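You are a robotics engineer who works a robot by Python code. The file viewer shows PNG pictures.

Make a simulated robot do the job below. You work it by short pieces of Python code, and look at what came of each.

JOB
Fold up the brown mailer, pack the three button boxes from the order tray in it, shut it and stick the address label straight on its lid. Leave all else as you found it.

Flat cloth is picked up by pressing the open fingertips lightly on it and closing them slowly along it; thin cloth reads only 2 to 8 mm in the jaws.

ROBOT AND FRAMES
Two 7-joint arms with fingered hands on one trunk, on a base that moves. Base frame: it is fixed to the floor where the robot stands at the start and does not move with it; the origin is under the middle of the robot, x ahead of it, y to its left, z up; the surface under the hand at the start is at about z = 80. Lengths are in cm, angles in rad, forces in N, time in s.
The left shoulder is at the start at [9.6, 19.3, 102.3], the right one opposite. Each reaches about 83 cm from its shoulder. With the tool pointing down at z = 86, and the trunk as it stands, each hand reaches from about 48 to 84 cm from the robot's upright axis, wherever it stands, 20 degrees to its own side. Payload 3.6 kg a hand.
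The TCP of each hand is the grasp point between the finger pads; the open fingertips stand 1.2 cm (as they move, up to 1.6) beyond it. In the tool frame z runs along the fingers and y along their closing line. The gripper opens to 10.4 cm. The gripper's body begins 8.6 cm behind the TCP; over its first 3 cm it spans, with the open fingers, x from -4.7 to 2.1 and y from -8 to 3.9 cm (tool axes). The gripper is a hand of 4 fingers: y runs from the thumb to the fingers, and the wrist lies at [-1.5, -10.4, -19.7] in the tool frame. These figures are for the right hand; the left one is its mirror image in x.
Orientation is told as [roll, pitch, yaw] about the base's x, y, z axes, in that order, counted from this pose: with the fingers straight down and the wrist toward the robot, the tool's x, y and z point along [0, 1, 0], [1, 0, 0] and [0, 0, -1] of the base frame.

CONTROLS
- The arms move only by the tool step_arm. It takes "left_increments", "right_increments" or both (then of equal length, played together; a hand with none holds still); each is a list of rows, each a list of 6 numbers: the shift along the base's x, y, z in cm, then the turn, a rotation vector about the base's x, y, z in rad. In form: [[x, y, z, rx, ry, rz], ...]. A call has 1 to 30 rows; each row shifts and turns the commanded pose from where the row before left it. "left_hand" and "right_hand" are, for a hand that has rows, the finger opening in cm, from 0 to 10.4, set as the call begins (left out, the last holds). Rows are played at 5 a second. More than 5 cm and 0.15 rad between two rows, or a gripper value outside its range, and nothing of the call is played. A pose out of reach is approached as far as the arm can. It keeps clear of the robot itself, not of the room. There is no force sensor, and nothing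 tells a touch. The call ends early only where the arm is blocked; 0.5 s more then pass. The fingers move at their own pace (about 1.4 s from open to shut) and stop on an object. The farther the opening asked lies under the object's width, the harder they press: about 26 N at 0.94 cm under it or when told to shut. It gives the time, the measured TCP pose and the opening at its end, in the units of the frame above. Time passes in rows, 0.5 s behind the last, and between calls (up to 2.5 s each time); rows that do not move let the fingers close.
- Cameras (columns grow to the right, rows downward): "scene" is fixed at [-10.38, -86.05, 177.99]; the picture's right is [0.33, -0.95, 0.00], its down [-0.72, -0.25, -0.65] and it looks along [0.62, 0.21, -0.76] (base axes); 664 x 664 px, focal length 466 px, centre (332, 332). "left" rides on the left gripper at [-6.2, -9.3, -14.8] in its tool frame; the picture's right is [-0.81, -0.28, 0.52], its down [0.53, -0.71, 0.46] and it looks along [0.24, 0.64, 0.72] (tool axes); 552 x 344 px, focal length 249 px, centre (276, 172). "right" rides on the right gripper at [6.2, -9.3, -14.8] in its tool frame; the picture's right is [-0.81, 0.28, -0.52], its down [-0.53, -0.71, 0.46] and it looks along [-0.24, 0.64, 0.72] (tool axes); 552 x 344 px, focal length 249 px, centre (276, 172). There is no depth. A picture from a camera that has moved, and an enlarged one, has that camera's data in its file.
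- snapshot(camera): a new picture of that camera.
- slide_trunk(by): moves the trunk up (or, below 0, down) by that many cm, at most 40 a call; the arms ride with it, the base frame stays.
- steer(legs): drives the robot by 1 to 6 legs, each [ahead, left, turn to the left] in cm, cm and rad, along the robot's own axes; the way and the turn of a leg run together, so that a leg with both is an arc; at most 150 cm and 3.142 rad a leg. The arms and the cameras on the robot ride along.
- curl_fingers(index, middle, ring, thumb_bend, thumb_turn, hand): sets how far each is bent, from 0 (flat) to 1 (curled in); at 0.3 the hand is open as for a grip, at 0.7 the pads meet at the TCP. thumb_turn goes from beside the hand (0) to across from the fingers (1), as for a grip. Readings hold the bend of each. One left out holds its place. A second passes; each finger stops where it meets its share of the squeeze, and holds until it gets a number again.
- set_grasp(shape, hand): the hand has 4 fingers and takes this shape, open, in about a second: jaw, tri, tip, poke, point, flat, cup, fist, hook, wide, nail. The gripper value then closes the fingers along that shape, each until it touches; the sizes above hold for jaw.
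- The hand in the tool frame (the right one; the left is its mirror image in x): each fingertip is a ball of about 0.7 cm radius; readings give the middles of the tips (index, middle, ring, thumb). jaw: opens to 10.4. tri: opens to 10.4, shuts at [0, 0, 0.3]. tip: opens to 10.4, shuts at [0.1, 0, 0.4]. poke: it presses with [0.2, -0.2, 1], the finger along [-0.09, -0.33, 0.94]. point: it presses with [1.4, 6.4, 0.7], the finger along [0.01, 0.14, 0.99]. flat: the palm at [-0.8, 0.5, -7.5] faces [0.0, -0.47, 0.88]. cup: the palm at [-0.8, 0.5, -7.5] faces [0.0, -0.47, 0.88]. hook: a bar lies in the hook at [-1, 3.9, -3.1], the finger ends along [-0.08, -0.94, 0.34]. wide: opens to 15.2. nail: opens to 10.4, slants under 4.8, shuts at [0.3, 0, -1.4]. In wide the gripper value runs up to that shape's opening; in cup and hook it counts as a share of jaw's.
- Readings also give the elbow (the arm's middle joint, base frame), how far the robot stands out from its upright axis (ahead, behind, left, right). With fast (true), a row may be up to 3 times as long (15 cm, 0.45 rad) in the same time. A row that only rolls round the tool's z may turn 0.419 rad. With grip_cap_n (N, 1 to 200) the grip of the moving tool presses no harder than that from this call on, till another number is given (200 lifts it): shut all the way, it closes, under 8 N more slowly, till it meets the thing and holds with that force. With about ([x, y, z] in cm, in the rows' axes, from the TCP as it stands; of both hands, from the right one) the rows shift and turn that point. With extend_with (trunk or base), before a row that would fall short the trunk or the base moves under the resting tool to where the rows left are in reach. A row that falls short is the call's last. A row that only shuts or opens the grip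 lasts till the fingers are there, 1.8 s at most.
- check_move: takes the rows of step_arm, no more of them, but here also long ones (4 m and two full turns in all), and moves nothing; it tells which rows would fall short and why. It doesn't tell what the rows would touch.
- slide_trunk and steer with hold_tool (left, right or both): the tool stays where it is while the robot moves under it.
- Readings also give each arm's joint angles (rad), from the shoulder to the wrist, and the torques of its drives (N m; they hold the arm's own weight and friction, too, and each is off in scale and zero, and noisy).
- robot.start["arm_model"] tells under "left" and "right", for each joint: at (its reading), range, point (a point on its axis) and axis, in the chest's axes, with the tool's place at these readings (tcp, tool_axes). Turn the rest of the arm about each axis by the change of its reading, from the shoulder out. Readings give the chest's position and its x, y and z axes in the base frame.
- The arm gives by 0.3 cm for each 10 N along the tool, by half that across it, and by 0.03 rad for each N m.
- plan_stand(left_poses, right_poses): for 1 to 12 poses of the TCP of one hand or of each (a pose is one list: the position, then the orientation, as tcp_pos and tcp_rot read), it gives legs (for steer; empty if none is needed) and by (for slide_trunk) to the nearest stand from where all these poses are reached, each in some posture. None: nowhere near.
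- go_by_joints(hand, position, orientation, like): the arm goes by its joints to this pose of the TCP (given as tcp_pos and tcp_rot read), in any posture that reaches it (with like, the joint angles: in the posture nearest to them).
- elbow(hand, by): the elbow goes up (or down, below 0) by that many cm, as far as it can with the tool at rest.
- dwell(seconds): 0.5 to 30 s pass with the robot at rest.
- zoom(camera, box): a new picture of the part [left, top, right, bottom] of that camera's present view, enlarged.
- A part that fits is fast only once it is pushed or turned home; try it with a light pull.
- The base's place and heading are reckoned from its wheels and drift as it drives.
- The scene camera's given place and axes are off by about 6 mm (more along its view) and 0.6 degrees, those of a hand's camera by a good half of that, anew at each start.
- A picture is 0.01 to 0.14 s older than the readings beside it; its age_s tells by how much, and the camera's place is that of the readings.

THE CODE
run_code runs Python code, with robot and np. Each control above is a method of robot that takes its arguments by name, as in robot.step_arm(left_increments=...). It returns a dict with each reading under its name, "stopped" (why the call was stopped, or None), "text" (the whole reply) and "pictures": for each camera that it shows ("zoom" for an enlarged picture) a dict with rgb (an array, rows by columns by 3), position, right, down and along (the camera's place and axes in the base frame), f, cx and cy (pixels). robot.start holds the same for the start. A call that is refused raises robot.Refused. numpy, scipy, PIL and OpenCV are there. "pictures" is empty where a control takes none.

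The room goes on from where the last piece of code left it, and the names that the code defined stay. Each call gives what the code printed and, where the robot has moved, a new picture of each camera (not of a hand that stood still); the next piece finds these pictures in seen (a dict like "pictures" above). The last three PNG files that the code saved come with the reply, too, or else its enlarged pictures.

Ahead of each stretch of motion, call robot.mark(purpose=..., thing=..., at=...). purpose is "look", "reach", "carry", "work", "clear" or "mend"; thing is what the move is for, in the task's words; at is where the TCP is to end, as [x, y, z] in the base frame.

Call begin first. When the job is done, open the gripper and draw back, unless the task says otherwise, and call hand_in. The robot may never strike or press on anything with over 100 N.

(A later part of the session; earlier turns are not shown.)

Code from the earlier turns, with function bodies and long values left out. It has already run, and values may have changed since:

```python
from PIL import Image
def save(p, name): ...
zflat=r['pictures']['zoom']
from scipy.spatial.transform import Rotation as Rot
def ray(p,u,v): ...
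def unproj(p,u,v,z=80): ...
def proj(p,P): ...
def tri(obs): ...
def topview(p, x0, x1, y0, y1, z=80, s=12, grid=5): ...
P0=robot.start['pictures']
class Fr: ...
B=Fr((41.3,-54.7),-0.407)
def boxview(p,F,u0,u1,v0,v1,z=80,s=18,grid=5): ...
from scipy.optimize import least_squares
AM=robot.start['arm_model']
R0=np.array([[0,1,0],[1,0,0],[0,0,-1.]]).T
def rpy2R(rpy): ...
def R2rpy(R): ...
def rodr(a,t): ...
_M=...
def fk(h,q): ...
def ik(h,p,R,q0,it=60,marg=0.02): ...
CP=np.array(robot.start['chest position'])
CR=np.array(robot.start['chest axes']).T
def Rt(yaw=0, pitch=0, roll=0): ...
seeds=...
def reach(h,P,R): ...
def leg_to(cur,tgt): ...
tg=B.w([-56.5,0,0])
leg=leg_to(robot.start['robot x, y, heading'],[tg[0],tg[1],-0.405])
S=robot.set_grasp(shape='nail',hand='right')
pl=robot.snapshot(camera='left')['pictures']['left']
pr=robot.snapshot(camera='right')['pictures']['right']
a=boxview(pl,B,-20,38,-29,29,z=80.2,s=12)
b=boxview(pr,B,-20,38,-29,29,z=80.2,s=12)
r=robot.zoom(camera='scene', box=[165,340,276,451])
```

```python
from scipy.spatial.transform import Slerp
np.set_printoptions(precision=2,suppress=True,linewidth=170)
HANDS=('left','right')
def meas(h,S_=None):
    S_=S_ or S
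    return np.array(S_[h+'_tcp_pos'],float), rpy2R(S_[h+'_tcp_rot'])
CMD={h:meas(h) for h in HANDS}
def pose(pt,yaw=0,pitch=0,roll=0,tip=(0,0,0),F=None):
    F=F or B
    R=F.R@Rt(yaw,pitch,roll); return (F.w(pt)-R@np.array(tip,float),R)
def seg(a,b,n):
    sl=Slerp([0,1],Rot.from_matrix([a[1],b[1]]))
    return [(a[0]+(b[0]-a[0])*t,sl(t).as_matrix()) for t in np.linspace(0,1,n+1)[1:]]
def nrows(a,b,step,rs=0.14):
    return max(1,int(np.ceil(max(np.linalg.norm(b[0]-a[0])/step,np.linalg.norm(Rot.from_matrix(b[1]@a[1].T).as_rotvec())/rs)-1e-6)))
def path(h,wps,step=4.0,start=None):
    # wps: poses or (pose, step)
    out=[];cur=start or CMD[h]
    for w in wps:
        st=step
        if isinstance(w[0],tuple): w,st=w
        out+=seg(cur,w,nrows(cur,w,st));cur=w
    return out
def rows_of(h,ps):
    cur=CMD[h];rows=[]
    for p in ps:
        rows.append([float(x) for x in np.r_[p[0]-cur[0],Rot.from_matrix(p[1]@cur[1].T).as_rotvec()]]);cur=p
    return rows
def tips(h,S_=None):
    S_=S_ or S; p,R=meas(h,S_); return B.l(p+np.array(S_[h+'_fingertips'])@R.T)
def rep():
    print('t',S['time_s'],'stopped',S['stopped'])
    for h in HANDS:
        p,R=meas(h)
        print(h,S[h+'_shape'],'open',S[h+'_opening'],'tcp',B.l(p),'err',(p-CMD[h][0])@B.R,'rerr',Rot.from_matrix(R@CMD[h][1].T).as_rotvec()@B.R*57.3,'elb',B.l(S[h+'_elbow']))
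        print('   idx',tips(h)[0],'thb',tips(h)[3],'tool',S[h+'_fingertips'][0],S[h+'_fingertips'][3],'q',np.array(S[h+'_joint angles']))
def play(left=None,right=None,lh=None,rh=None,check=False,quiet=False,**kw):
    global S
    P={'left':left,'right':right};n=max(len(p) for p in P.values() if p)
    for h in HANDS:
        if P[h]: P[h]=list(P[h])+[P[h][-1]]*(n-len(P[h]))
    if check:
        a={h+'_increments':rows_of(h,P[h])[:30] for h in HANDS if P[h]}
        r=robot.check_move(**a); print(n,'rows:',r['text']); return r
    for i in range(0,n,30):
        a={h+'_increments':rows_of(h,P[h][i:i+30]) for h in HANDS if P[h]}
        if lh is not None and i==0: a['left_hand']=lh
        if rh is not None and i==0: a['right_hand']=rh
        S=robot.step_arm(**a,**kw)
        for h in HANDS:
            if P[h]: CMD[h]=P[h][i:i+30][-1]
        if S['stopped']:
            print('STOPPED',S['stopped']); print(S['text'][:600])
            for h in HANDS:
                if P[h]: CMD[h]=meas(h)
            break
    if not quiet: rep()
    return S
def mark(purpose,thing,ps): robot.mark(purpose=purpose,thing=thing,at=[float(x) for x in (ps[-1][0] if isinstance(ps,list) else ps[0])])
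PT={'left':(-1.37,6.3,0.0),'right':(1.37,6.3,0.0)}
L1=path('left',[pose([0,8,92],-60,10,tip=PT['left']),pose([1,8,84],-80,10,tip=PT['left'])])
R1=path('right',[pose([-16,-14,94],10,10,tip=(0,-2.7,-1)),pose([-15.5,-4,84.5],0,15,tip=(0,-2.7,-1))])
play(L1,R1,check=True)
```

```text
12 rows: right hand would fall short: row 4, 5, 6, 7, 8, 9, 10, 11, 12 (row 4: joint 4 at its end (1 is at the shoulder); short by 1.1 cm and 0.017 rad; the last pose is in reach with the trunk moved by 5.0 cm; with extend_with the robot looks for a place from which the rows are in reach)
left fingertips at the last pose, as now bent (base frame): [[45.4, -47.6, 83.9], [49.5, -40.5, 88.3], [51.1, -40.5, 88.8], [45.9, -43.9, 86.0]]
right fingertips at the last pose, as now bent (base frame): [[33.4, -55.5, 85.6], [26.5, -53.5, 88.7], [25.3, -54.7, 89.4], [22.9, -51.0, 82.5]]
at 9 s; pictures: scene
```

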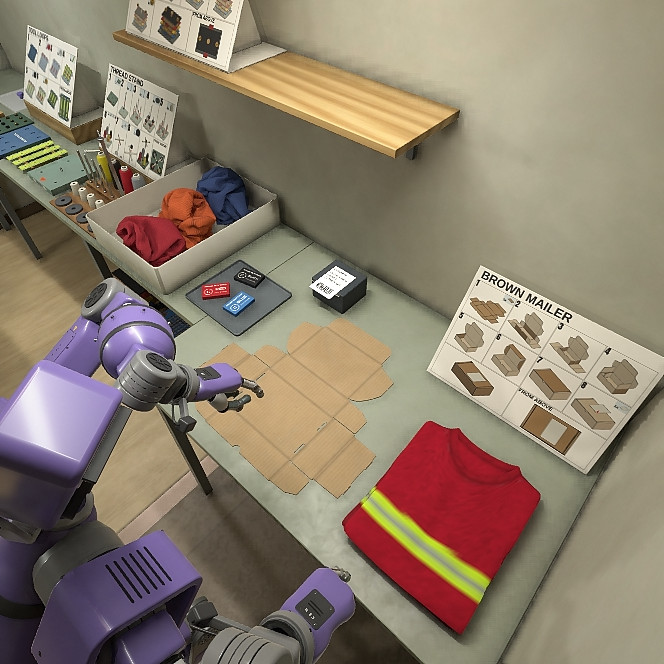

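```python
mark('reach','brown mailer',R1)
S=robot.slide_trunk(by=7); print(S['text'])
CMD={h:meas(h) for h in HANDS}
L1=path('left',[pose([0,8,92],-60,10,tip=PT['left']),pose([1,8,84],-80,10,tip=PT['left'])])
R1=path('right',[pose([-16,-14,94],10,10,tip=(0,-2.7,-1)),pose([-15.5,-4,84.5],0,15,tip=(0,-2.7,-1))])
play(L1,R1,check=True)
```

```text
time_s: 10.9
left_tcp_pos: [26.55, -52.22, 109.26]
left_tcp_rot: [0.001, 0.002, -0.411]
left_opening: 0.0
left_shape: point
left_bend: [0.29, 1.0, 1.0, 0.98, 0.87]
left_fingertips: [[-1.37, 6.3, 0.01], [0.91, -0.68, -5.67], [2.48, -0.97, -6.08], [-1.89, 3.0, -2.67]]
left_joint angles: [2.449, 0.232, -1.147, 1.99, 1.377, -2.007, 1.641]
left_joint torques: [17.98, 1.56, 7.0, -2.65, -0.31, -0.13, -0.09]
left_elbow: [33.75, -24.86, 118.98]
right_tcp_pos: [0.5, -79.16, 112.16]
right_tcp_rot: [-0.001, 0.003, -0.41]
right_opening: 9.78
right_shape: nail
right_bend: [0.31, 0.93, 0.95, 0.3, 0.97]
right_fingertips: [[0.01, 5.77, 0.17], [-0.93, -0.24, -4.64], [-2.45, -0.67, -5.49], [-0.01, -5.99, 0.21]]
right_joint angles: [0.0, 1.412, 1.73, 2.18, 1.827, -2.007, 0.503]
right_joint torques: [3.26, 9.69, 2.42, -2.21, -0.27, 0.59, 0.17]
right_elbow: [-23.89, -80.99, 107.47]
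trunk travel left (down, up): [-32.0, 21.6]
robot x, y, heading: [-9.8, -32.17, -0.411]
stands out: [49.0, 28.1, 30.5, 56.9]
chest position: [-4.07, -34.59, 110.0]
chest axes: [[0.7663, -0.3333, -0.5492], [0.3988, 0.917, 0.0001], [0.5036, -0.2191, 0.8357]]
13 rows: right hand would fall short: row 4, 5, 6, 7, 8, 9, 10, 11, 12, 13 (row 4: joint 4 at its end (1 is at the shoulder); short by 1.7 cm and 0.017 rad; another posture of the arm reaches the last pose; with extend_with the robot looks for a place from which the rows are in reach)
left fingertips at the last pose, as now bent (base frame): [[45.3, -47.8, 84.1], [49.5, -40.7, 88.4], [51.0, -40.6, 88.9], [45.8, -44.1, 86.1]]
right fingertips at the last pose, as now bent (base frame): [[33.3, -55.6, 85.7], [26.3, -53.6, 88.8], [25.1, -54.8, 89.5], [22.8, -51.1, 82.6]]
at 11 s; pictures: scene, right, left
```

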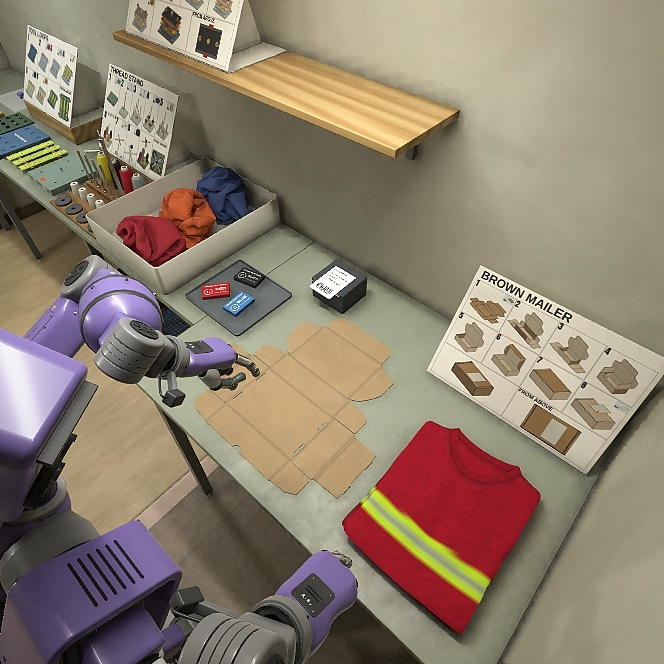

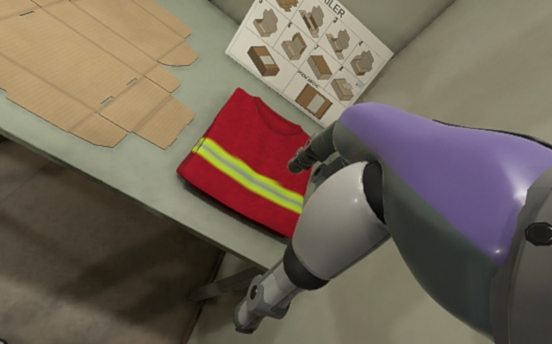

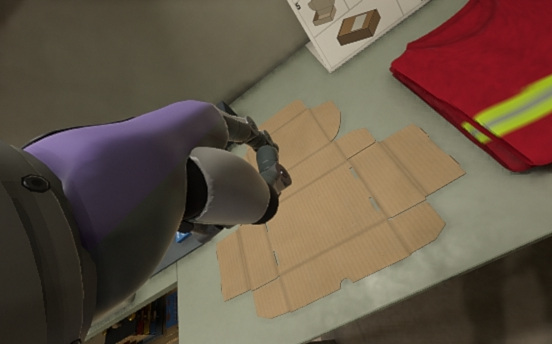

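```python
def spline(h,wps,step=4.0,rs=0.14,start=None):
    # smooth (Catmull-Rom-like) path through poses
    from scipy.interpolate import PchipInterpolator
    ps=[start or CMD[h]]+list(wps)
    d=np.r_[0,np.cumsum([max(np.linalg.norm(b[0]-a[0])/step,np.linalg.norm(Rot.from_matrix(b[1]@a[1].T).as_rotvec())/rs,1e-3) for a,b in zip(ps[:-1],ps[1:])])]
    f=PchipInterpolator(d,np.array([p[0] for p in ps])); sl=Slerp(d,Rot.from_matrix([p[1] for p in ps]))
    n=int(np.ceil(d[-1]))
    while True:
        t=np.linspace(0,d[-1],n+1); t[-1]=d[-1]
        P=f(t)
        if np.linalg.norm(np.diff(P,axis=0),axis=1).max()<=min(4.9,step*1.25): break
        n+=1
    return [(P[i],sl(t[i]).as_matrix()) for i in range(1,n+1)]
TT=(0,-2.7,-1)
R1=spline('right',[pose([-14,-34,100],0,0,tip=TT),pose([-12,-16,89],0,8,tip=TT),pose([-15.5,-4,84.5],0,15,tip=TT)])
play(L1,R1,check=True)
R1b=path('right',[pose([-13.5,-4,80.7],0,15,tip=TT),pose([-11,-4,86],0,15,tip=TT),pose([-4,-4,87],0,15,tip=TT)],start=R1[-1])
play(L1,R1+R1b,check=True)
```

```text
14 rows: every row is in reach
left fingertips at the last pose, as now bent (base frame): [[45.3, -47.8, 84.1], [49.5, -40.7, 88.4], [51.0, -40.6, 88.9], [45.8, -44.1, 86.1]]
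right fingertips at the last pose, as now bent (base frame): [[33.3, -55.6, 85.7], [26.3, -53.6, 88.8], [25.2, -54.8, 89.5], [22.8, -51.1, 82.6]]
20 rows: every row is in reach
left fingertips at the last pose, as now bent (base frame): [[45.3, -47.8, 84.1], [49.5, -40.7, 88.4], [51.0, -40.6, 88.9], [45.8, -44.1, 86.1]]
right fingertips at the last pose, as now bent (base frame): [[43.8, -60.2, 88.2], [36.9, -58.2, 91.3], [35.7, -59.4, 92.0], [33.4, -55.6, 85.1]]
at 13 s; pictures: scene
```

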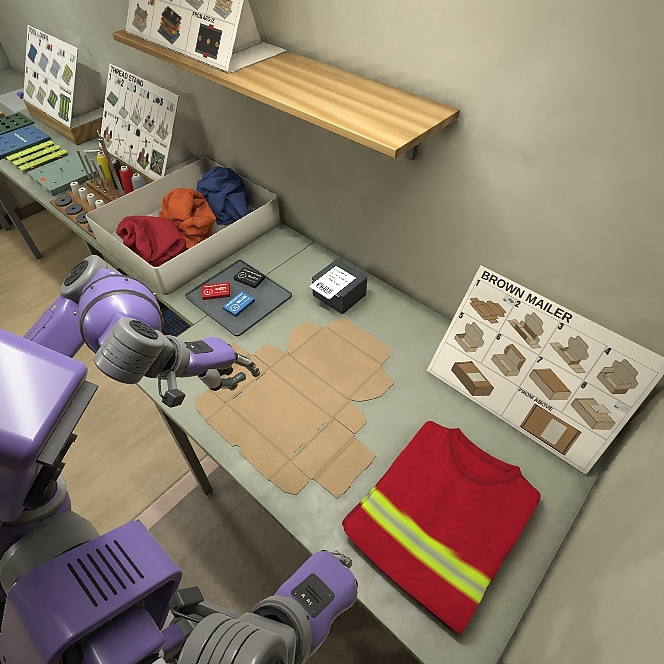

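```python
mark('reach','brown mailer: front wall',R1)
play(L1,R1,rh=4.5)
print(S['right_bend'],S['right_fingertips'])
def zs(Pb,half=55,name='z.png',cam='scene'):
    p=robot.snapshot(camera=cam)['pictures'][cam] if cam!='scene' else P0['scene']
    uv=proj(p,B.w(Pb)); H,W=p['rgb'].shape[:2]
    hx=half; hy=half*H/W
    cx=min(max(uv[0],hx),W-hx); cy=min(max(uv[1],hy),H-hy)
    z=robot.zoom(camera=cam,box=[int(cx-hx),int(cy-hy),int(cx+hx),int(cy+hy)])['pictures']['zoom']
    if name: save(z,name)
    return z
z1=zs(tips('right')[3],55,'z1.png'); z2=zs(tips('right')[3]*.5+tips('right')[0]*.5,90,'z2.png','right')
```

```text
t 16.9 stopped None
left point open 0.0 tcp [ 1.19 14.24 82.88] err [-0.08 -0.1  -0.03] rerr [ 0.   -0.17  0.04] elb [-25.93  40.09  99.78]
   idx [ 0.92  7.89 83.96] thb [-0.25 11.46 86.03] tool [-1.37, 6.3, 0.01] [-1.89, 3.0, -2.67] q [ 1.7   0.79 -1.11  1.4   1.91 -1.13 -1.01]
right nail open 4.49 tcp [-12.78  -4.05  84.53] err [-0.15 -0.05  0.3 ] rerr [-0.06 -0.07 -0.01] elb [-20.91 -33.61 104.11]
   idx [-10.23  -3.98  86.63] thb [-16.02  -3.95  85.18] tool [0.07, 3.01, -1.36] [0.1, -2.96, -1.47] q [-1.16  2.56  1.36  2.46  0.38 -1.79  1.84]
[0.61, 0.93, 0.95, 0.4, 1.0] [[0.07, 3.01, -1.36], [-0.95, -0.45, -4.69], [-2.45, -0.67, -5.49], [0.1, -2.96, -1.47]]
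at 17 s; pictures: scene, right, left, z1.png, z2.png
```

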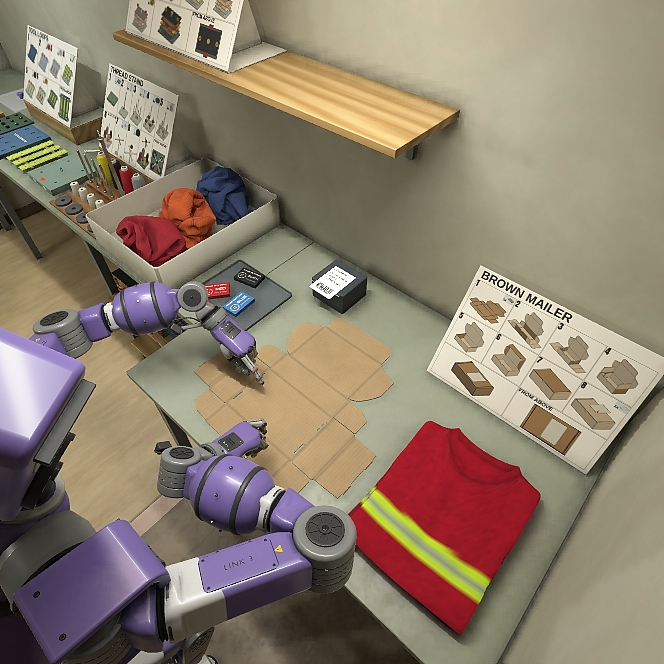

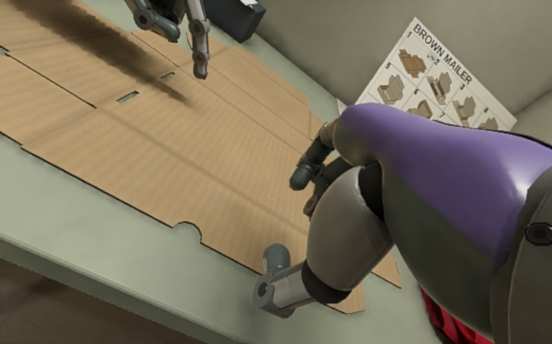

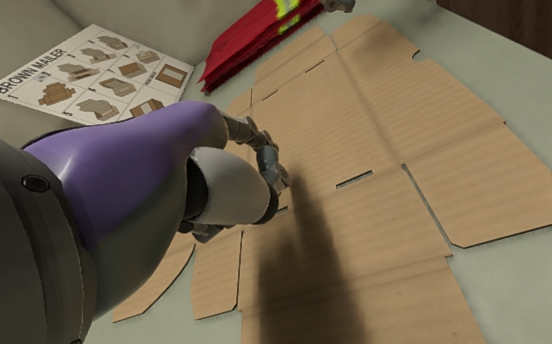

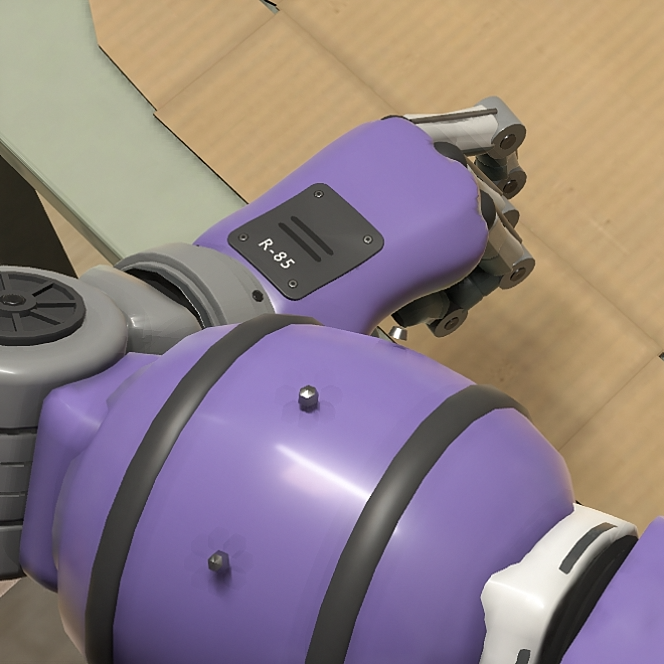

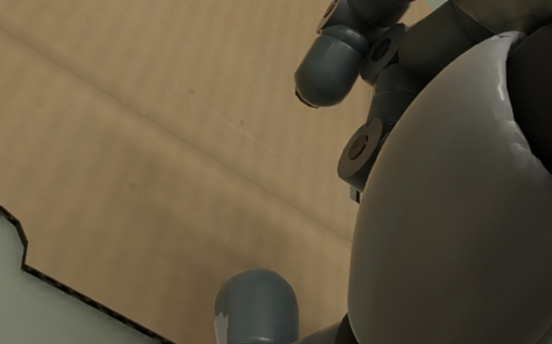

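```python
z1=robot.zoom(camera='right',box=[215,230,375,330])['pictures']['zoom']; save(z1,'z1.png')
z2=robot.zoom(camera='left',box=[290,0,400,68])['pictures']['zoom']; save(z2,'z2.png')
pl=robot.snapshot(camera='left')['pictures']['left']; pr=robot.snapshot(camera='right')['pictures']['right']
a=boxview(pl,B,-20,20,-22,22,z=80.2,s=16); b=boxview(pr,B,-20,20,-22,22,z=80.2,s=16)
Image.fromarray(np.hstack([a,b])).save('b_hands.png')
print(proj(z1,B.w(tips('right')[3])),proj(z2,B.w(tips('right')[3])),proj(pr,B.w(tips('left')[0])))
```

```text
[194.06  75.86] [600.42 -95.5 ] [197.8  74.9]
at 17 s; pictures: z1.png, z2.png, b_hands.png
```

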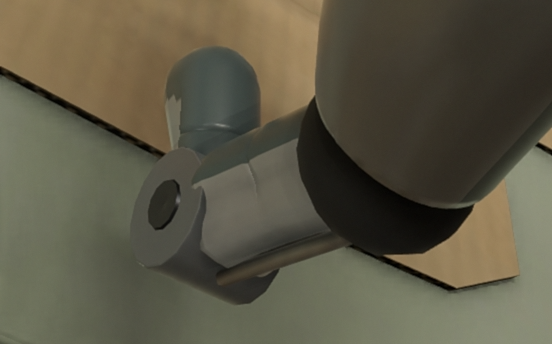

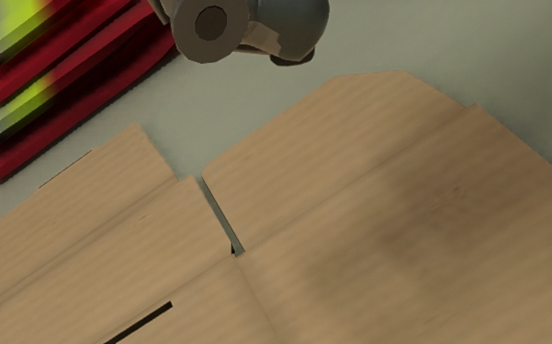

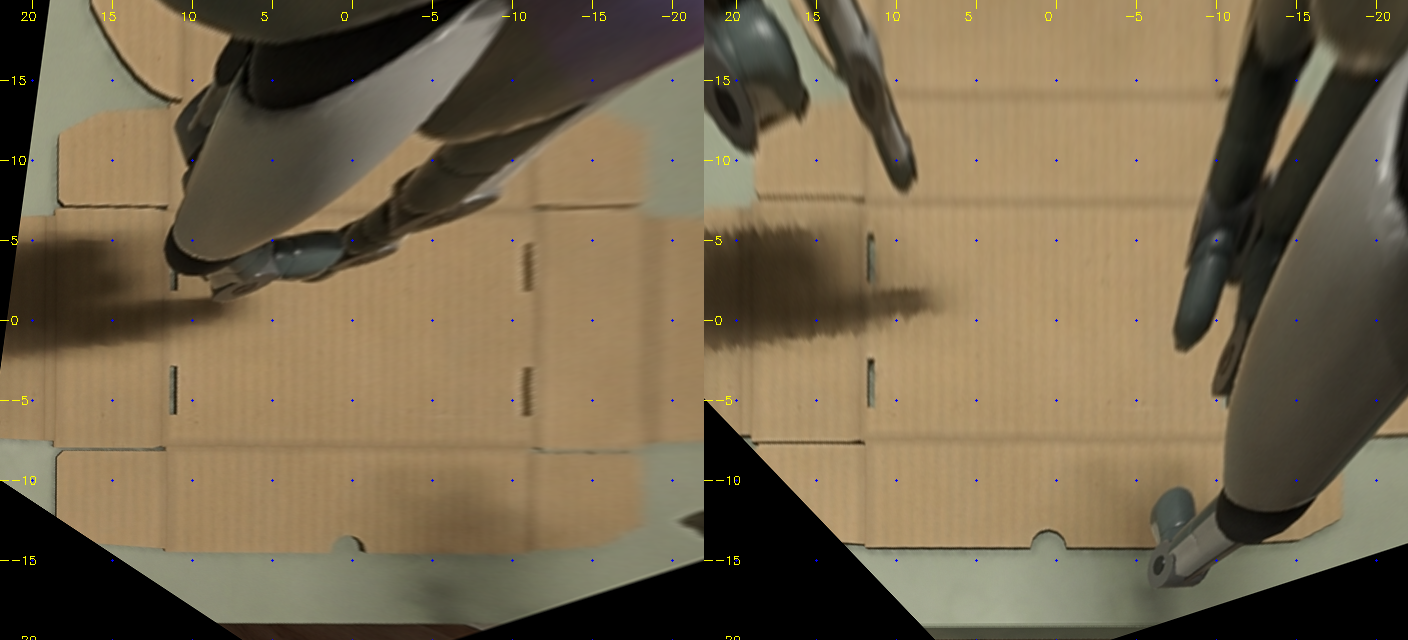

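```python
NT={'right':(0.1,-2.96,-1.47),'left':(-0.1,-2.96,-1.47)}
L=path('left',[(pose([1,8,81.6],-80,10,tip=PT['left']),1.5),(pose([1,8,80.9],-80,10,tip=PT['left']),0.4)])
R=path('right',[pose([-15.8,-4,82.6],0,5,tip=NT['right'])],step=1.0)
mark('reach','brown mailer: hold the base down',L)
play(L,R)
print(S['left_joint torques'],S['right_joint torques'])
z1=zs(tips('right')[3],50,'z1.png','left'); z2=zs(tips('right')[3],60,'z2.png','right'); z3=zs(tips('left')[0],40,'z3.png','right')
```

```text
t 18.0 stopped None
left point open 0.0 tcp [ 1.1  14.27 79.94] err [-0.17 -0.08  0.13] rerr [ 0.   -0.17  0.04] elb [-26.28  39.7   98.27]
   idx [ 0.83  7.92 81.02] thb [-0.34 11.49 83.09] tool [-1.37, 6.3, 0.01] [-1.89, 3.0, -2.67] q [ 1.64  0.78 -1.11  1.36  1.9  -1.09 -1.06]
right nail open 4.49 tcp [-12.8   -4.1   81.56] err [-0.08 -0.    0.17] rerr [ 0.34 -0.33  0.09] elb [-20.98 -34.09 104.83]
   idx [-9.93 -4.04 83.19] thb [-15.89  -4.01  82.75] tool [0.07, 3.01, -1.36] [0.1, -2.96, -1.47] q [-1.11  2.55  1.33  2.38  0.56 -1.62  1.84]
[20.23, 4.6, 7.57, 1.64, 0.76, 0.54, -0.12] [14.18, -1.25, 4.82, 1.31, -0.8, -0.13, 0.13]
at 18 s; pictures: scene, right, left, z1.png, z2.png, z3.png
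```

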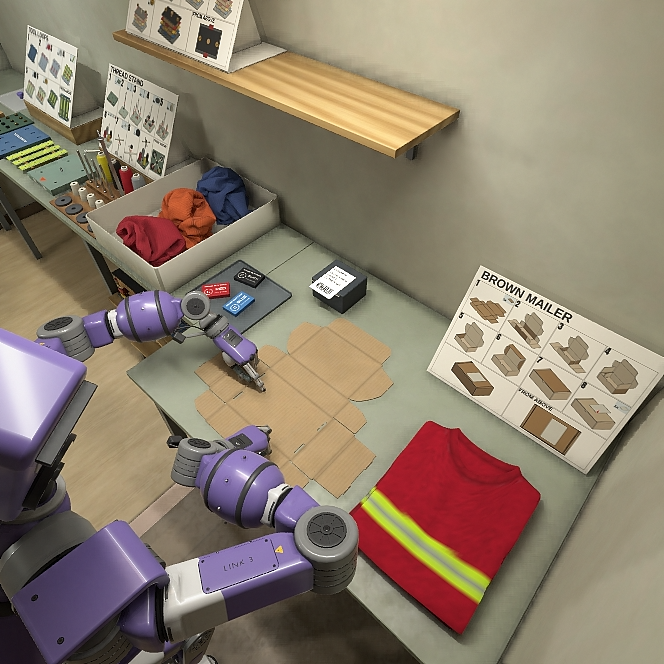

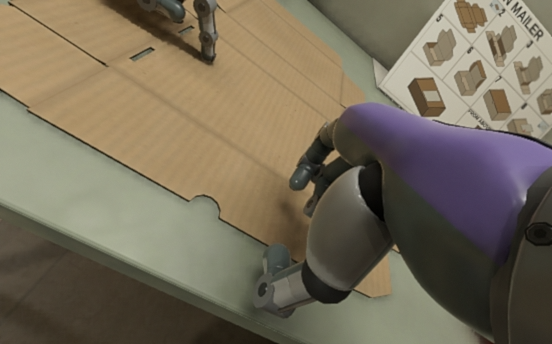

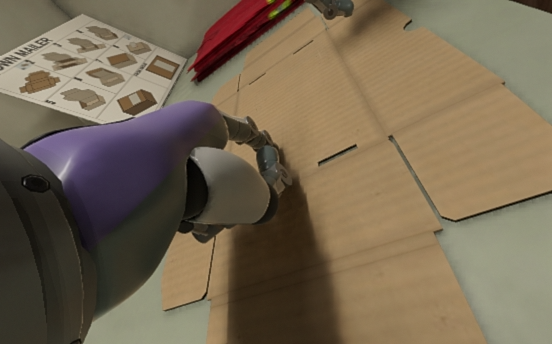

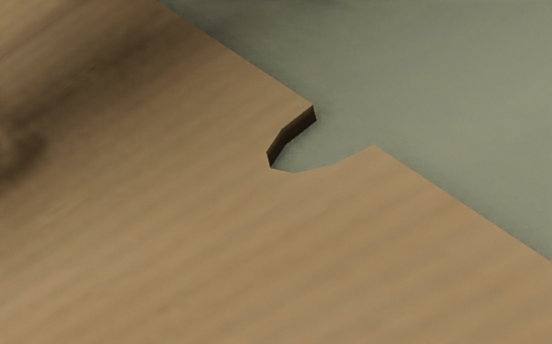

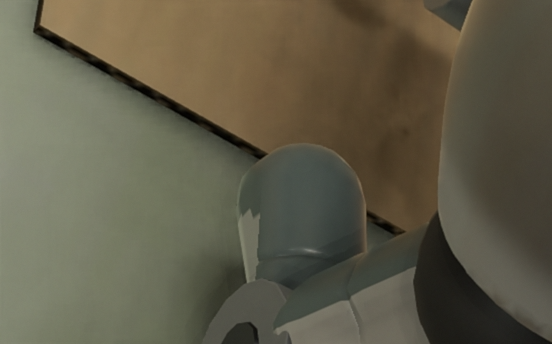

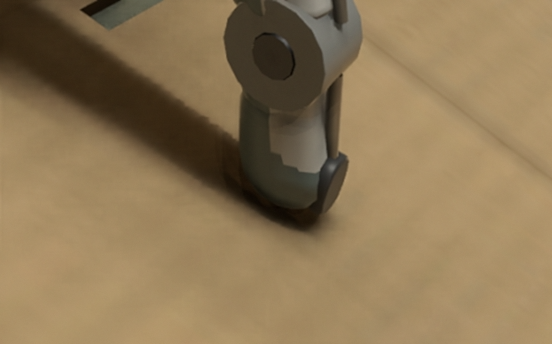

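```python
def toolplane(p,h,u,v,x):
    o,d=ray(p,u,v); P,R=meas(h); o=R.T@(o-P); d=R.T@d; return o+d*(x-o[0])/d[0]
z1=robot.zoom(camera='right',box=[215,230,375,330])['pictures']['zoom']
print('tip',toolplane(z1,'right',213,95,0.1),'IP',toolplane(z1,'right',163,204,0.9))
z4=robot.zoom(camera='right',box=[270,110,390,185+10])['pictures']['zoom']; save(z4,'z4.png')
z2=robot.zoom(camera='left',box=[280,0,390,68])['pictures']['zoom']; save(z2,'z2.png')
pl=robot.snapshot(camera='left')['pictures']['left']; pr=robot.snapshot(camera='right')['pictures']['right']
a=boxview(pl,B,-20,20,-22,22,z=80.3,s=16); b=boxview(pr,B,-20,20,-22,22,z=80.3,s=16)
Image.fromarray(np.hstack([a,b])).save('b_hands.png')
print(proj(z2,B.w(tips('right')[0])),proj(z3,B.w(tips('left')[0])),proj(z4,B.w(tips('right')[0])))
```

```text
tip [ 0.1  -3.67 -2.51] IP [ 0.9  -5.88 -3.62]
[321.3   66.12] [277.86 172.55] [126.64 282.22]
at 18 s; pictures: z4.png, z2.png, b_hands.png
```

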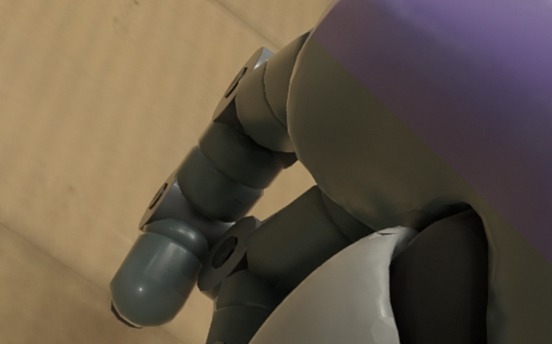

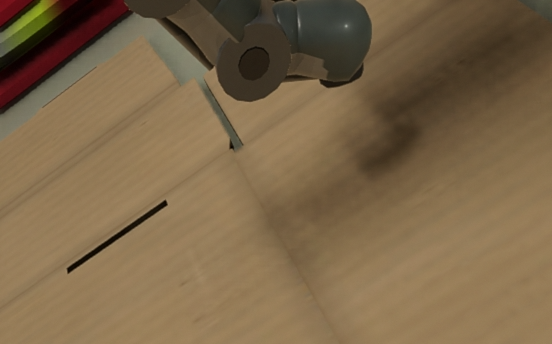

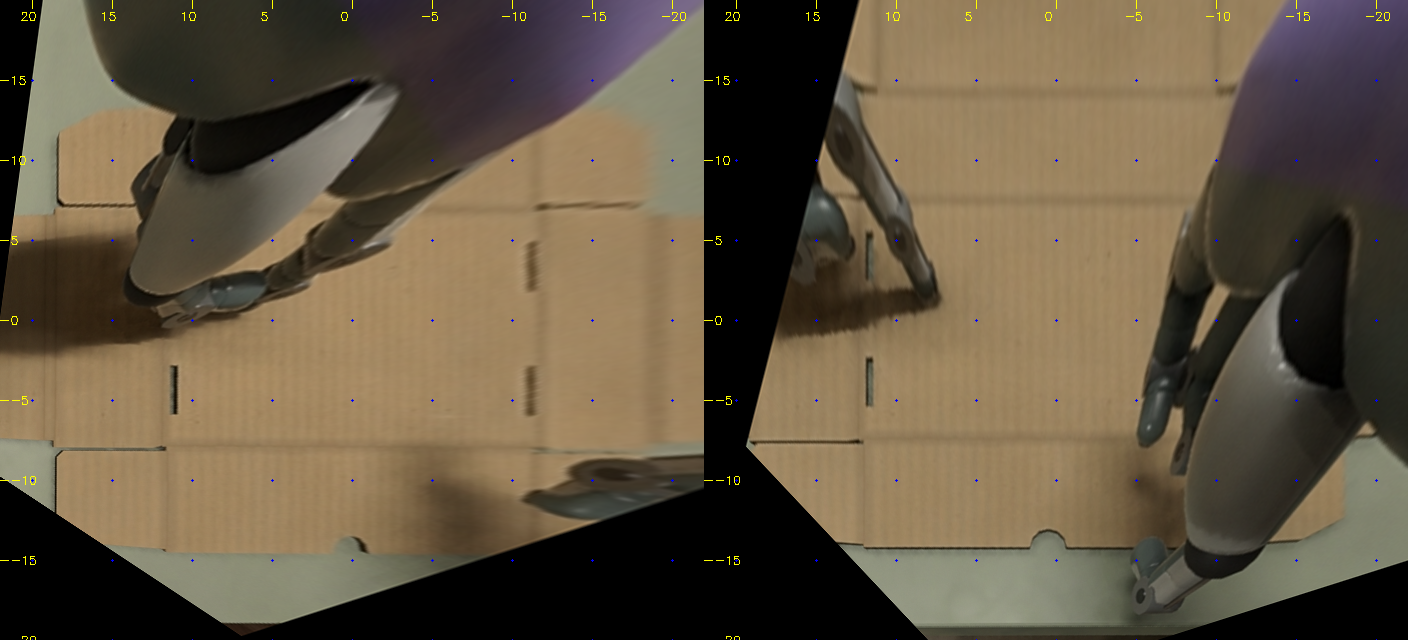

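```python
OBS=[]  # (cam, pic, hand pose, kind, point, uv)
def addrect(cam,p,items,s,u1,v1,z,F):
    for (c,r_),m in items:
        uv=proj(p,F.w([u1-r_/s,v1-c/s,z])); OBS.append((cam,{k:v for k,v in p.items() if k!='rgb'},'blank',np.array(m,float),uv,0.12))
def addpt(cam,p,Pw,uv,sig=0.1): OBS.append((cam,{k:v for k,v in p.items() if k!='rgb'},'world',np.array(Pw,float),np.array(uv,float),sig))
B0=Fr((41.3,-54.7),-0.407)
addrect('left',pl,[((174,390),(-3.76,10.64)),((531,391),(-3.76,-10.64)),((531,266),(3.76,-10.64)),((166,449),(-7.3,11.03)),((165,550),(-13.65,11.03)),((62,205),(7.35,17.35)),((349,537),(-12.6,0))],16,20,22,80.3,B0)
addrect('right',pr,[((165,382),(-3.76,10.64)),((165,255),(3.76,10.64)),((343,531),(-12.6,0)),((159,547),(-13.65,11.03)),((636,519),(-11.85,-17.72)),((514,93),(13.7,-10.2)),((173,91),(13.7,10.2))],16,20,22,80.3,B0)
addrect('scene',zflat,[((331,618.5),(3.76,10.64)),((331,754.5),(-3.76,10.64)),((714,616),(3.76,-10.64)),((714,752),(-3.76,-10.64)),((326,931),(-13.65,11.03)),((723,929),(-13.65,-11.03)),((337,191),(27.5,10.2)),((704,188),(27.5,-10.2)),((77,571),(6.55,24.8)),((79,806),(-6.55,24.8)),((968,565),(6.55,-24.8)),((969,801),(-6.55,-24.8))],18,38,29,80.2,B0)
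addpt('right',z1,B.w(tips('right')[3]),(213,95)); addpt('right',z4,B.w(tips('right')[0]),(148,290)); addpt('right',z3,B.w(tips('left')[0]),(281,170))
addpt('left',z2,B.w(tips('right')[0]),(337,32),0.15)
z5=zs(tips('left')[0],30,'z5.png'); print(proj(z5,B.w(tips('left')[0])))
z6=robot.zoom(camera='left',box=[220,110,340,195])['pictures']['zoom']; save(z6,'z6.png'); print(proj(z6,B.w(tips('left'))))
CAL={c:np.zeros(6) for c in ('left','right','scene')}
def cal(p,cam,c=None):
    c=CAL[cam] if c is None else c
    A=np.array([p['right'],p['down'],p['along']],float).T
    U,_,Vt=np.linalg.svd(A);A=U@Vt
    A2=A@Rot.from_rotvec(c[3:]).as_matrix()
    q=dict(p);q['position']=np.array(p['position'])+A@c[:3];q['right'],q['down'],q['along']=A2.T;return q
def res(x):
    C={'left':x[0:6],'right':x[6:12],'scene':x[12:18]};F=Fr(x[18:20],x[20]);out=[]
    for cam,p,kind,m,uv,sig in OBS:
        q=cal(p,cam,C[cam]);Pw=F.w([m[0]*x[22],m[1]*x[22],x[21]]) if kind=='blank' else m
        d=(Pw-q['position'])@q['along'];out+=list((proj(q,Pw)-uv)*d/q['f']/sig)
    out+=list(x[0:6]/np.array([.35]*3+[.006]*3))+list(x[6:12]/np.array([.35]*3+[.006]*3))+list(x[12:18]/np.array([.8,.8,1.2]+[.012]*3))+[(x[21]-80.25)/0.15,(x[22]-1)/0.02]
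    return np.array(out)
x0=np.r_[np.zeros(18),41.3,-54.7,-0.407,80.25,1]
sol=least_squares(res,x0,x_scale='jac');x=sol.x
print(x[:18].reshape(3,6)*[1,1,1,57.3,57.3,57.3],x[18:],x[20],x[22],B0.l([x[18],x[19],0]));print(sol.fun)
```

```text
[334.11 342.46]
[[240.21 168.76]
 [ 20.45 383.28]
 [-84.83 447.22]
 [232.77 197.82]]
[[-0.16  0.26  0.26 -0.34  0.03 -0.06]
 [-0.31 -0.22  0.6  -0.05  0.04 -0.  ]
 [-0.48 -0.17 -0.75  0.14  0.    0.49]] [ 41.39 -53.86  -0.41  80.31   1.01] -0.40961621832096884 1.0084816528785552 [-0.25  0.81  0.  ]
[-0.3   0.49  0.12  0.31 -0.12  0.23 -0.78  0.29  1.21 -0.75  0.25 -0.73 -0.26  0.1   0.15  0.28 -0.15  0.56 -0.04 -0.46 -0.16  0.01  0.36 -0.13 -0.36 -0.38  0.09  0.19
  0.06  0.14  0.46  0.16 -0.26 -0.05  0.08  0.   -0.46  0.35 -0.71  0.07  0.09 -0.04 -0.15 -0.11  0.45 -0.18 -0.02 -0.17  0.23 -0.19  0.13 -0.04 -0.41 -0.46 -0.55  0.75
  0.79 -0.52 -0.35  0.37 -0.45  0.73  0.73 -0.99  0.09 -0.18 -0.89 -0.62  1.7  -0.15  0.12 -0.   -0.6  -0.22 -0.62  0.2   0.    0.72  0.4   0.42]
at 18 s; pictures: z5.png, z6.png
```

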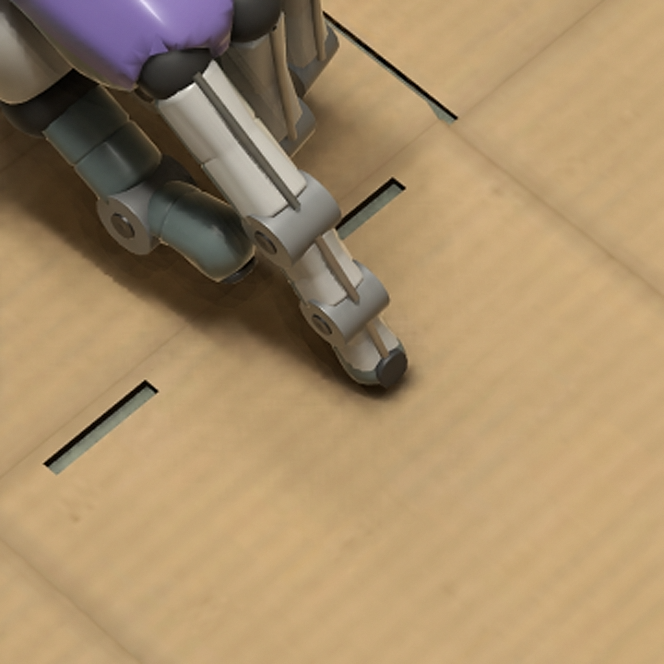

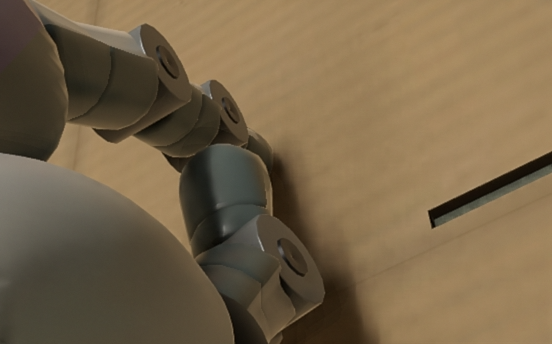

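```python
addpt('scene',z5,B.w(tips('left')[0]),(371,360),0.12); addpt('left',z6,B.w(tips('left')[3]),(226,186),0.1); addpt('left',z6,B.w(tips('left')[0]),(243,161),0.15)
sol=least_squares(res,x,x_scale='jac');x=sol.x
print(x[:18].reshape(3,6)*[1,1,1,57.3,57.3,57.3],x[18:],x[20],x[22],B0.l([x[18],x[19],0]));print(np.abs(sol.fun).max())
CAL={'left':x[0:6],'right':x[6:12],'scene':x[12:18]}
B=Fr(x[18:20],x[20])
print('tip',toolplane(cal(z1,'right'),'right',213,95,0.1),'IP',toolplane(cal(z1,'right'),'right',163,204,0.9))
print('idx',toolplane(cal(z4,'right'),'right',148,290,0.07),'DIP',toolplane(cal(z4,'right'),'right',157,199,0.8),'PIP',toolplane(cal(z4,'right'),'right',236,82,0.9))
X,e=tri([(cal(z4,'right'),157,199),(cal(z2,'left'),254,62)]); P_,R_=meas('right'); print(R_.T@(X-P_),e)
X,e=tri([(cal(z4,'right'),125,322),(cal(z2,'left'),361,68)]); print('nail',R_.T@(X-P_),e)
rep()
def snap(cam): return cal(robot.snapshot(camera=cam)['pictures'][cam],cam)
def zs(Pb,half=55,name='z.png',cam='scene'):
    p=snap(cam) if cam!='scene' else cal(P0['scene'],'scene')
    uv=proj(p,B.w(Pb)); H,W=p['rgb'].shape[:2]
    hx=half; hy=half*H/W
    cx=min(max(uv[0],hx),W-hx); cy=min(max(uv[1],hy),H-hy)
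    z=cal(robot.zoom(camera=cam,box=[int(cx-hx),int(cy-hy),int(cx+hx),int(cy+hy)])['pictures']['zoom'],cam)
    if name: save(z,name)
    return z
```

```text
[[ 0.01  0.08  0.37 -0.38 -0.06 -0.12]
 [-0.31 -0.2   0.62 -0.04  0.01 -0.05]
 [-0.59 -0.08 -0.11  0.1  -0.05  0.44]] [ 41.24 -53.8   -0.41  80.36   1.  ] -0.4082685388369764 1.001643359006271 [-0.41  0.81  0.  ]
1.7841693191420855
tip [ 0.1  -3.05 -1.59] IP [ 0.9  -5.31 -2.68]
idx [ 0.07  3.05 -1.42] DIP [ 0.8   4.37 -2.2 ] PIP [ 0.9   5.97 -4.17]
[ 0.72  4.56 -1.96] [0.05325741157272325, 0.053257411572705256]
nail [ 0.01  2.67 -0.63] [0.08729714655775787, 0.08729714655774835]
t 18.0 stopped None
left point open 0.0 tcp [ 1.49 13.47 79.94] err [-0.17 -0.08  0.13] rerr [ 0.   -0.17  0.04] elb [-25.92  38.86  98.27]
   idx [ 1.23  7.11 81.02] thb [ 0.06 10.68 83.09] tool [-1.37, 6.3, 0.01] [-1.89, 3.0, -2.67] q [ 1.64  0.78 -1.11  1.36  1.9  -1.09 -1.06]
right nail open 4.49 tcp [-12.39  -4.93  81.56] err [-0.08 -0.    0.17] rerr [ 0.34 -0.33  0.09] elb [-20.53 -34.92 104.83]
   idx [-9.52 -4.86 83.19] thb [-15.47  -4.84  82.75] tool [0.07, 3.01, -1.36] [0.1, -2.96, -1.47] q [-1.11  2.55  1.33  2.38  0.56 -1.62  1.84]
at 18 s; pictures: none, as the robot has not moved
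```

```python
L=path('left',[(pose([1.35,7.15,80.55],-80,10,tip=PT['left']),0.3)])
R=path('right',[(pose([-15.0,-4.8,81.3],0,5,tip=NT['right']),0.8),(pose([-14.8,-4.8,80.7],0,5,tip=NT['right']),0.3),(pose([-13.4,-4.8,80.7],0,5,tip=NT['right']),0.35)])
mark('work','brown mailer: get under the front wall',R)
play(L,R)
print(S['left_joint torques'],S['right_joint torques'])
z2=zs(tips('right')[3],70,'z2.png','right'); z3=zs(tips('left')[0],30,'z3.png')
```

```text
t 20.2 stopped None
left point open 9.58 tcp [ 1.67 13.62 79.74] err [0.04 0.12 0.28] rerr [-0.3  -0.11  0.21] elb [-25.87  38.62  98.05]
   idx [ 1.48  7.34 80.95] thb [ 0.24 10.85 82.9 ] tool [-1.29, 6.26, -0.09] [-1.89, 3.0, -2.67] q [ 1.64  0.78 -1.11  1.36  1.9  -1.09 -1.07]
right nail open 4.49 tcp [-10.42  -5.02  79.66] err [-0.09 -0.12  0.17] rerr [ 0.23 -0.33  0.21] elb [-20.35 -34.7  105.04]
   idx [-7.55 -4.95 81.29] thb [-13.75  -4.99  80.88] tool [0.07, 3.01, -1.36] [0.05, -3.21, -1.52] q [-1.1   2.55  1.27  2.29  0.54 -1.53  1.84]
[18.98, 4.33, 5.86, 1.52, 0.46, -0.09, -0.08] [15.14, -0.98, 5.68, 0.25, -1.05, 0.02, 0.12]
at 20 s; pictures: scene, right, left, z2.png, z3.png
```

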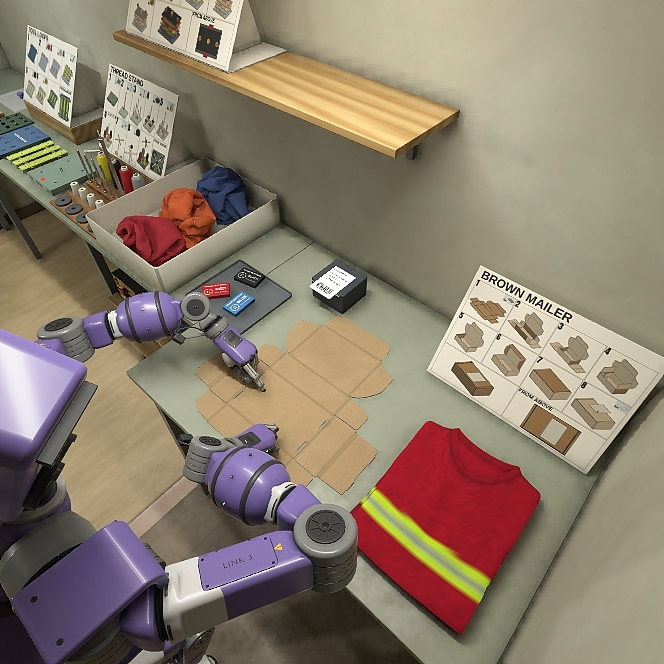

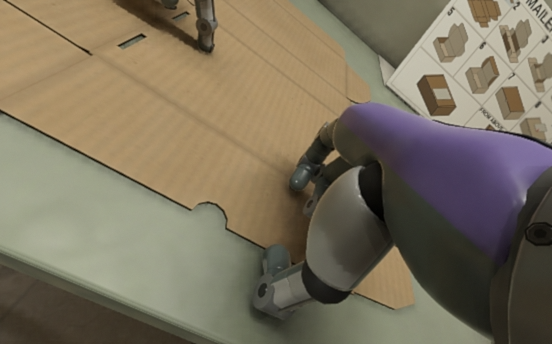

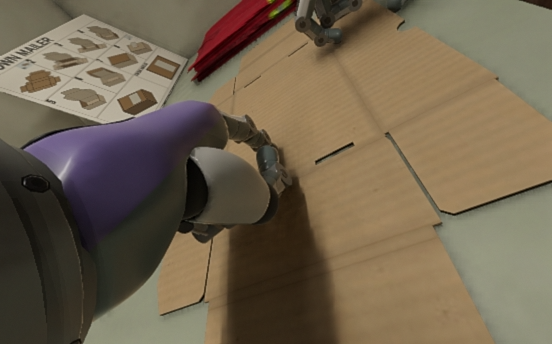

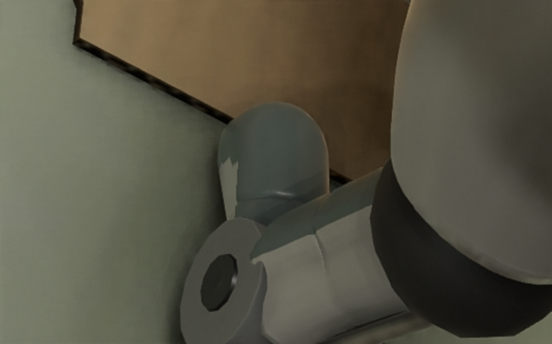

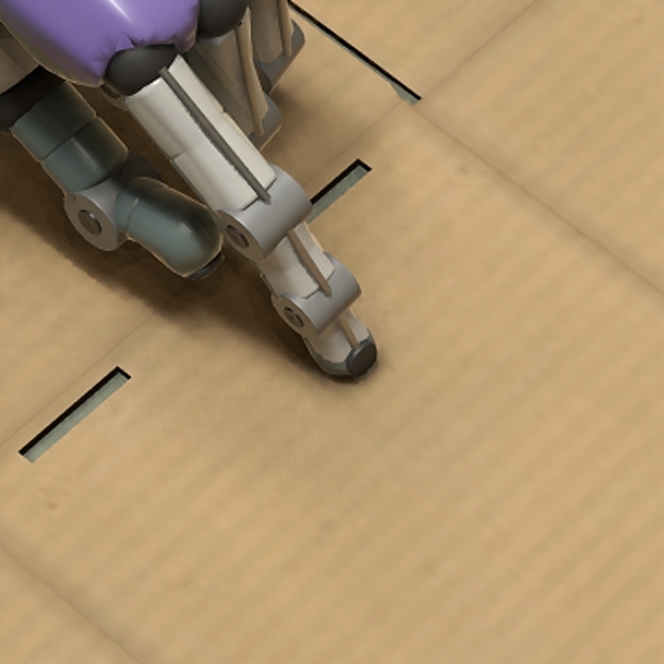

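```python
pl=snap('left');pr=snap('right');zsn=zs([5,0,80],115,None)
a=boxview(pl,B,-20,20,-22,22,z=80.36,s=16); b=boxview(pr,B,-20,20,-22,22,z=80.36,s=16)
Image.fromarray(np.hstack([a,b])).save('b_hands.png')
Image.fromarray(boxview(zsn,B,-20,38,-29,29,z=80.36,s=15)).save('b_s.png')
z2=cal(robot.zoom(camera='left',box=[280,0,420,87])['pictures']['zoom'],'left'); save(z2,'z2.png')
```

```text
at 20 s; pictures: b_hands.png, b_s.png, z2.png
```

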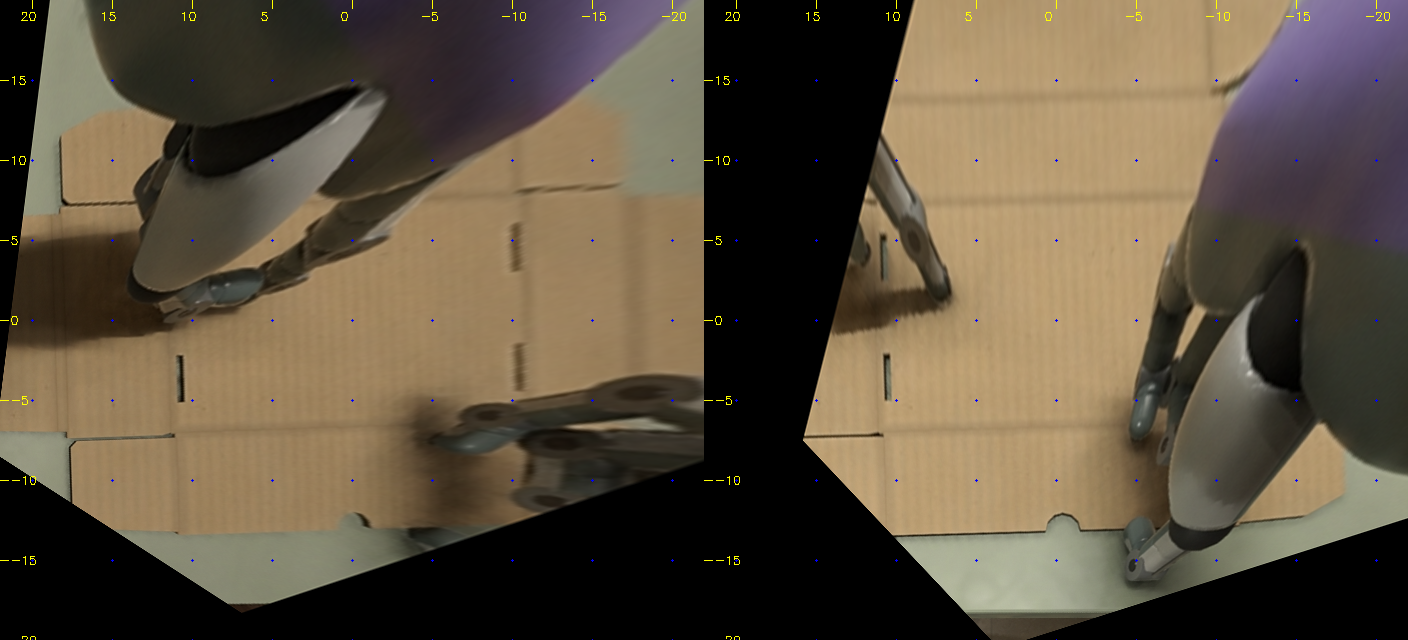

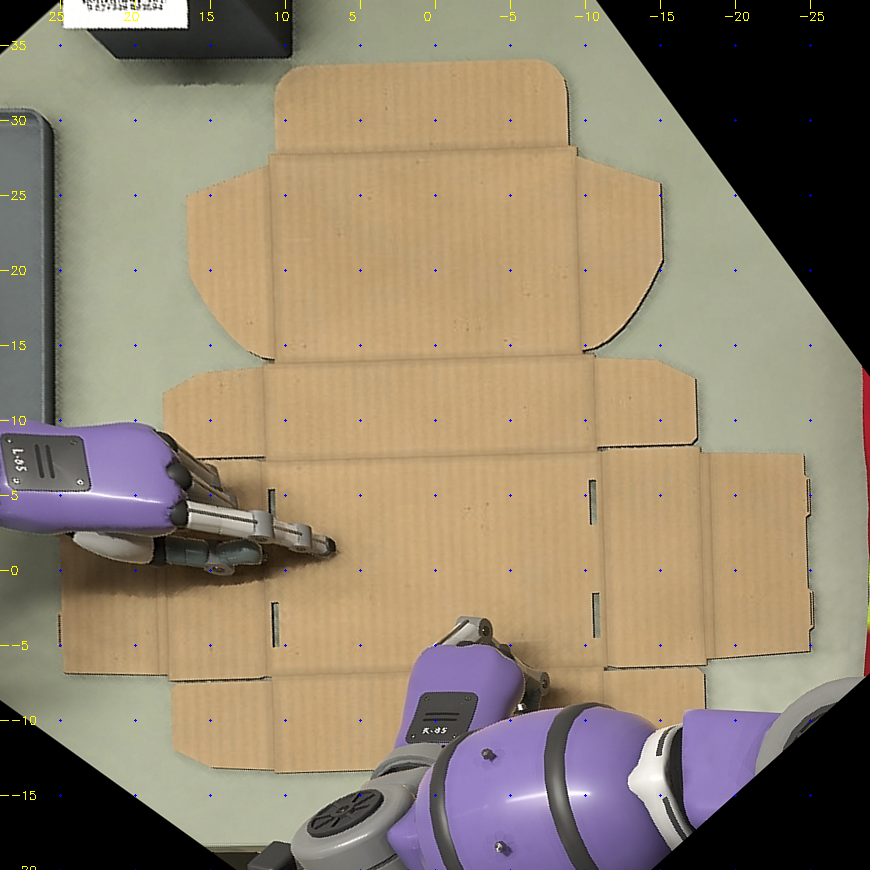

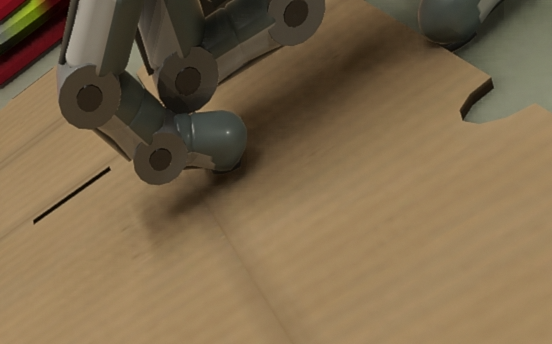

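```python
L=path('left',[(pose([1.35,7.15,80.2],-80,10,tip=PT['left']),0.2)])
R=[CMD['right']]*2+path('right',[(pose([-13.2,-4.8,81.0],0,5,tip=NT['right']),0.2),(pose([-12.9,-4.8,82.0],0,5,tip=NT['right']),0.3)])
mark('work','brown mailer: raise the front wall',R)
play(L,R)
print(S['left_joint torques'],S['right_joint torques'])
z1=zs(tips('right')[3]+[0,2,0],90,'z1.png','right')
z2=cal(robot.zoom(camera='left',box=[280,0,420,87])['pictures']['zoom'],'left'); save(z2,'z2.png')
```

```text
t 22.2 stopped None
left point open 9.58 tcp [ 1.56 13.52 79.56] err [-0.06  0.02  0.45] rerr [-0.92 -0.22  0.33] elb [-25.7   38.88  98.  ]
   idx [ 1.34  7.25 80.87] thb [ 0.13 10.78 82.75] tool [-1.34, 6.26, -0.13] [-1.89, 3.0, -2.67] q [ 1.63  0.78 -1.11  1.36  1.91 -1.09 -1.07]
right nail open 4.53 tcp [-9.88 -4.95 81.07] err [-0.06 -0.05  0.28] rerr [ 0.29 -0.39  0.16] elb [-20.14 -34.61 106.5 ]
   idx [-7.01 -4.88 82.71] thb [-12.96  -4.89  82.26] tool [0.07, 3.01, -1.36] [0.08, -2.95, -1.47] q [-1.04  2.56  1.27  2.29  0.59 -1.52  1.84]
[15.26, 4.26, 3.79, 1.38, 0.04, -0.58, -0.22] [14.27, -1.03, 5.19, 0.75, -0.82, -0.11, 0.13]
at 22 s; pictures: scene, right, z1.png, z2.png
```

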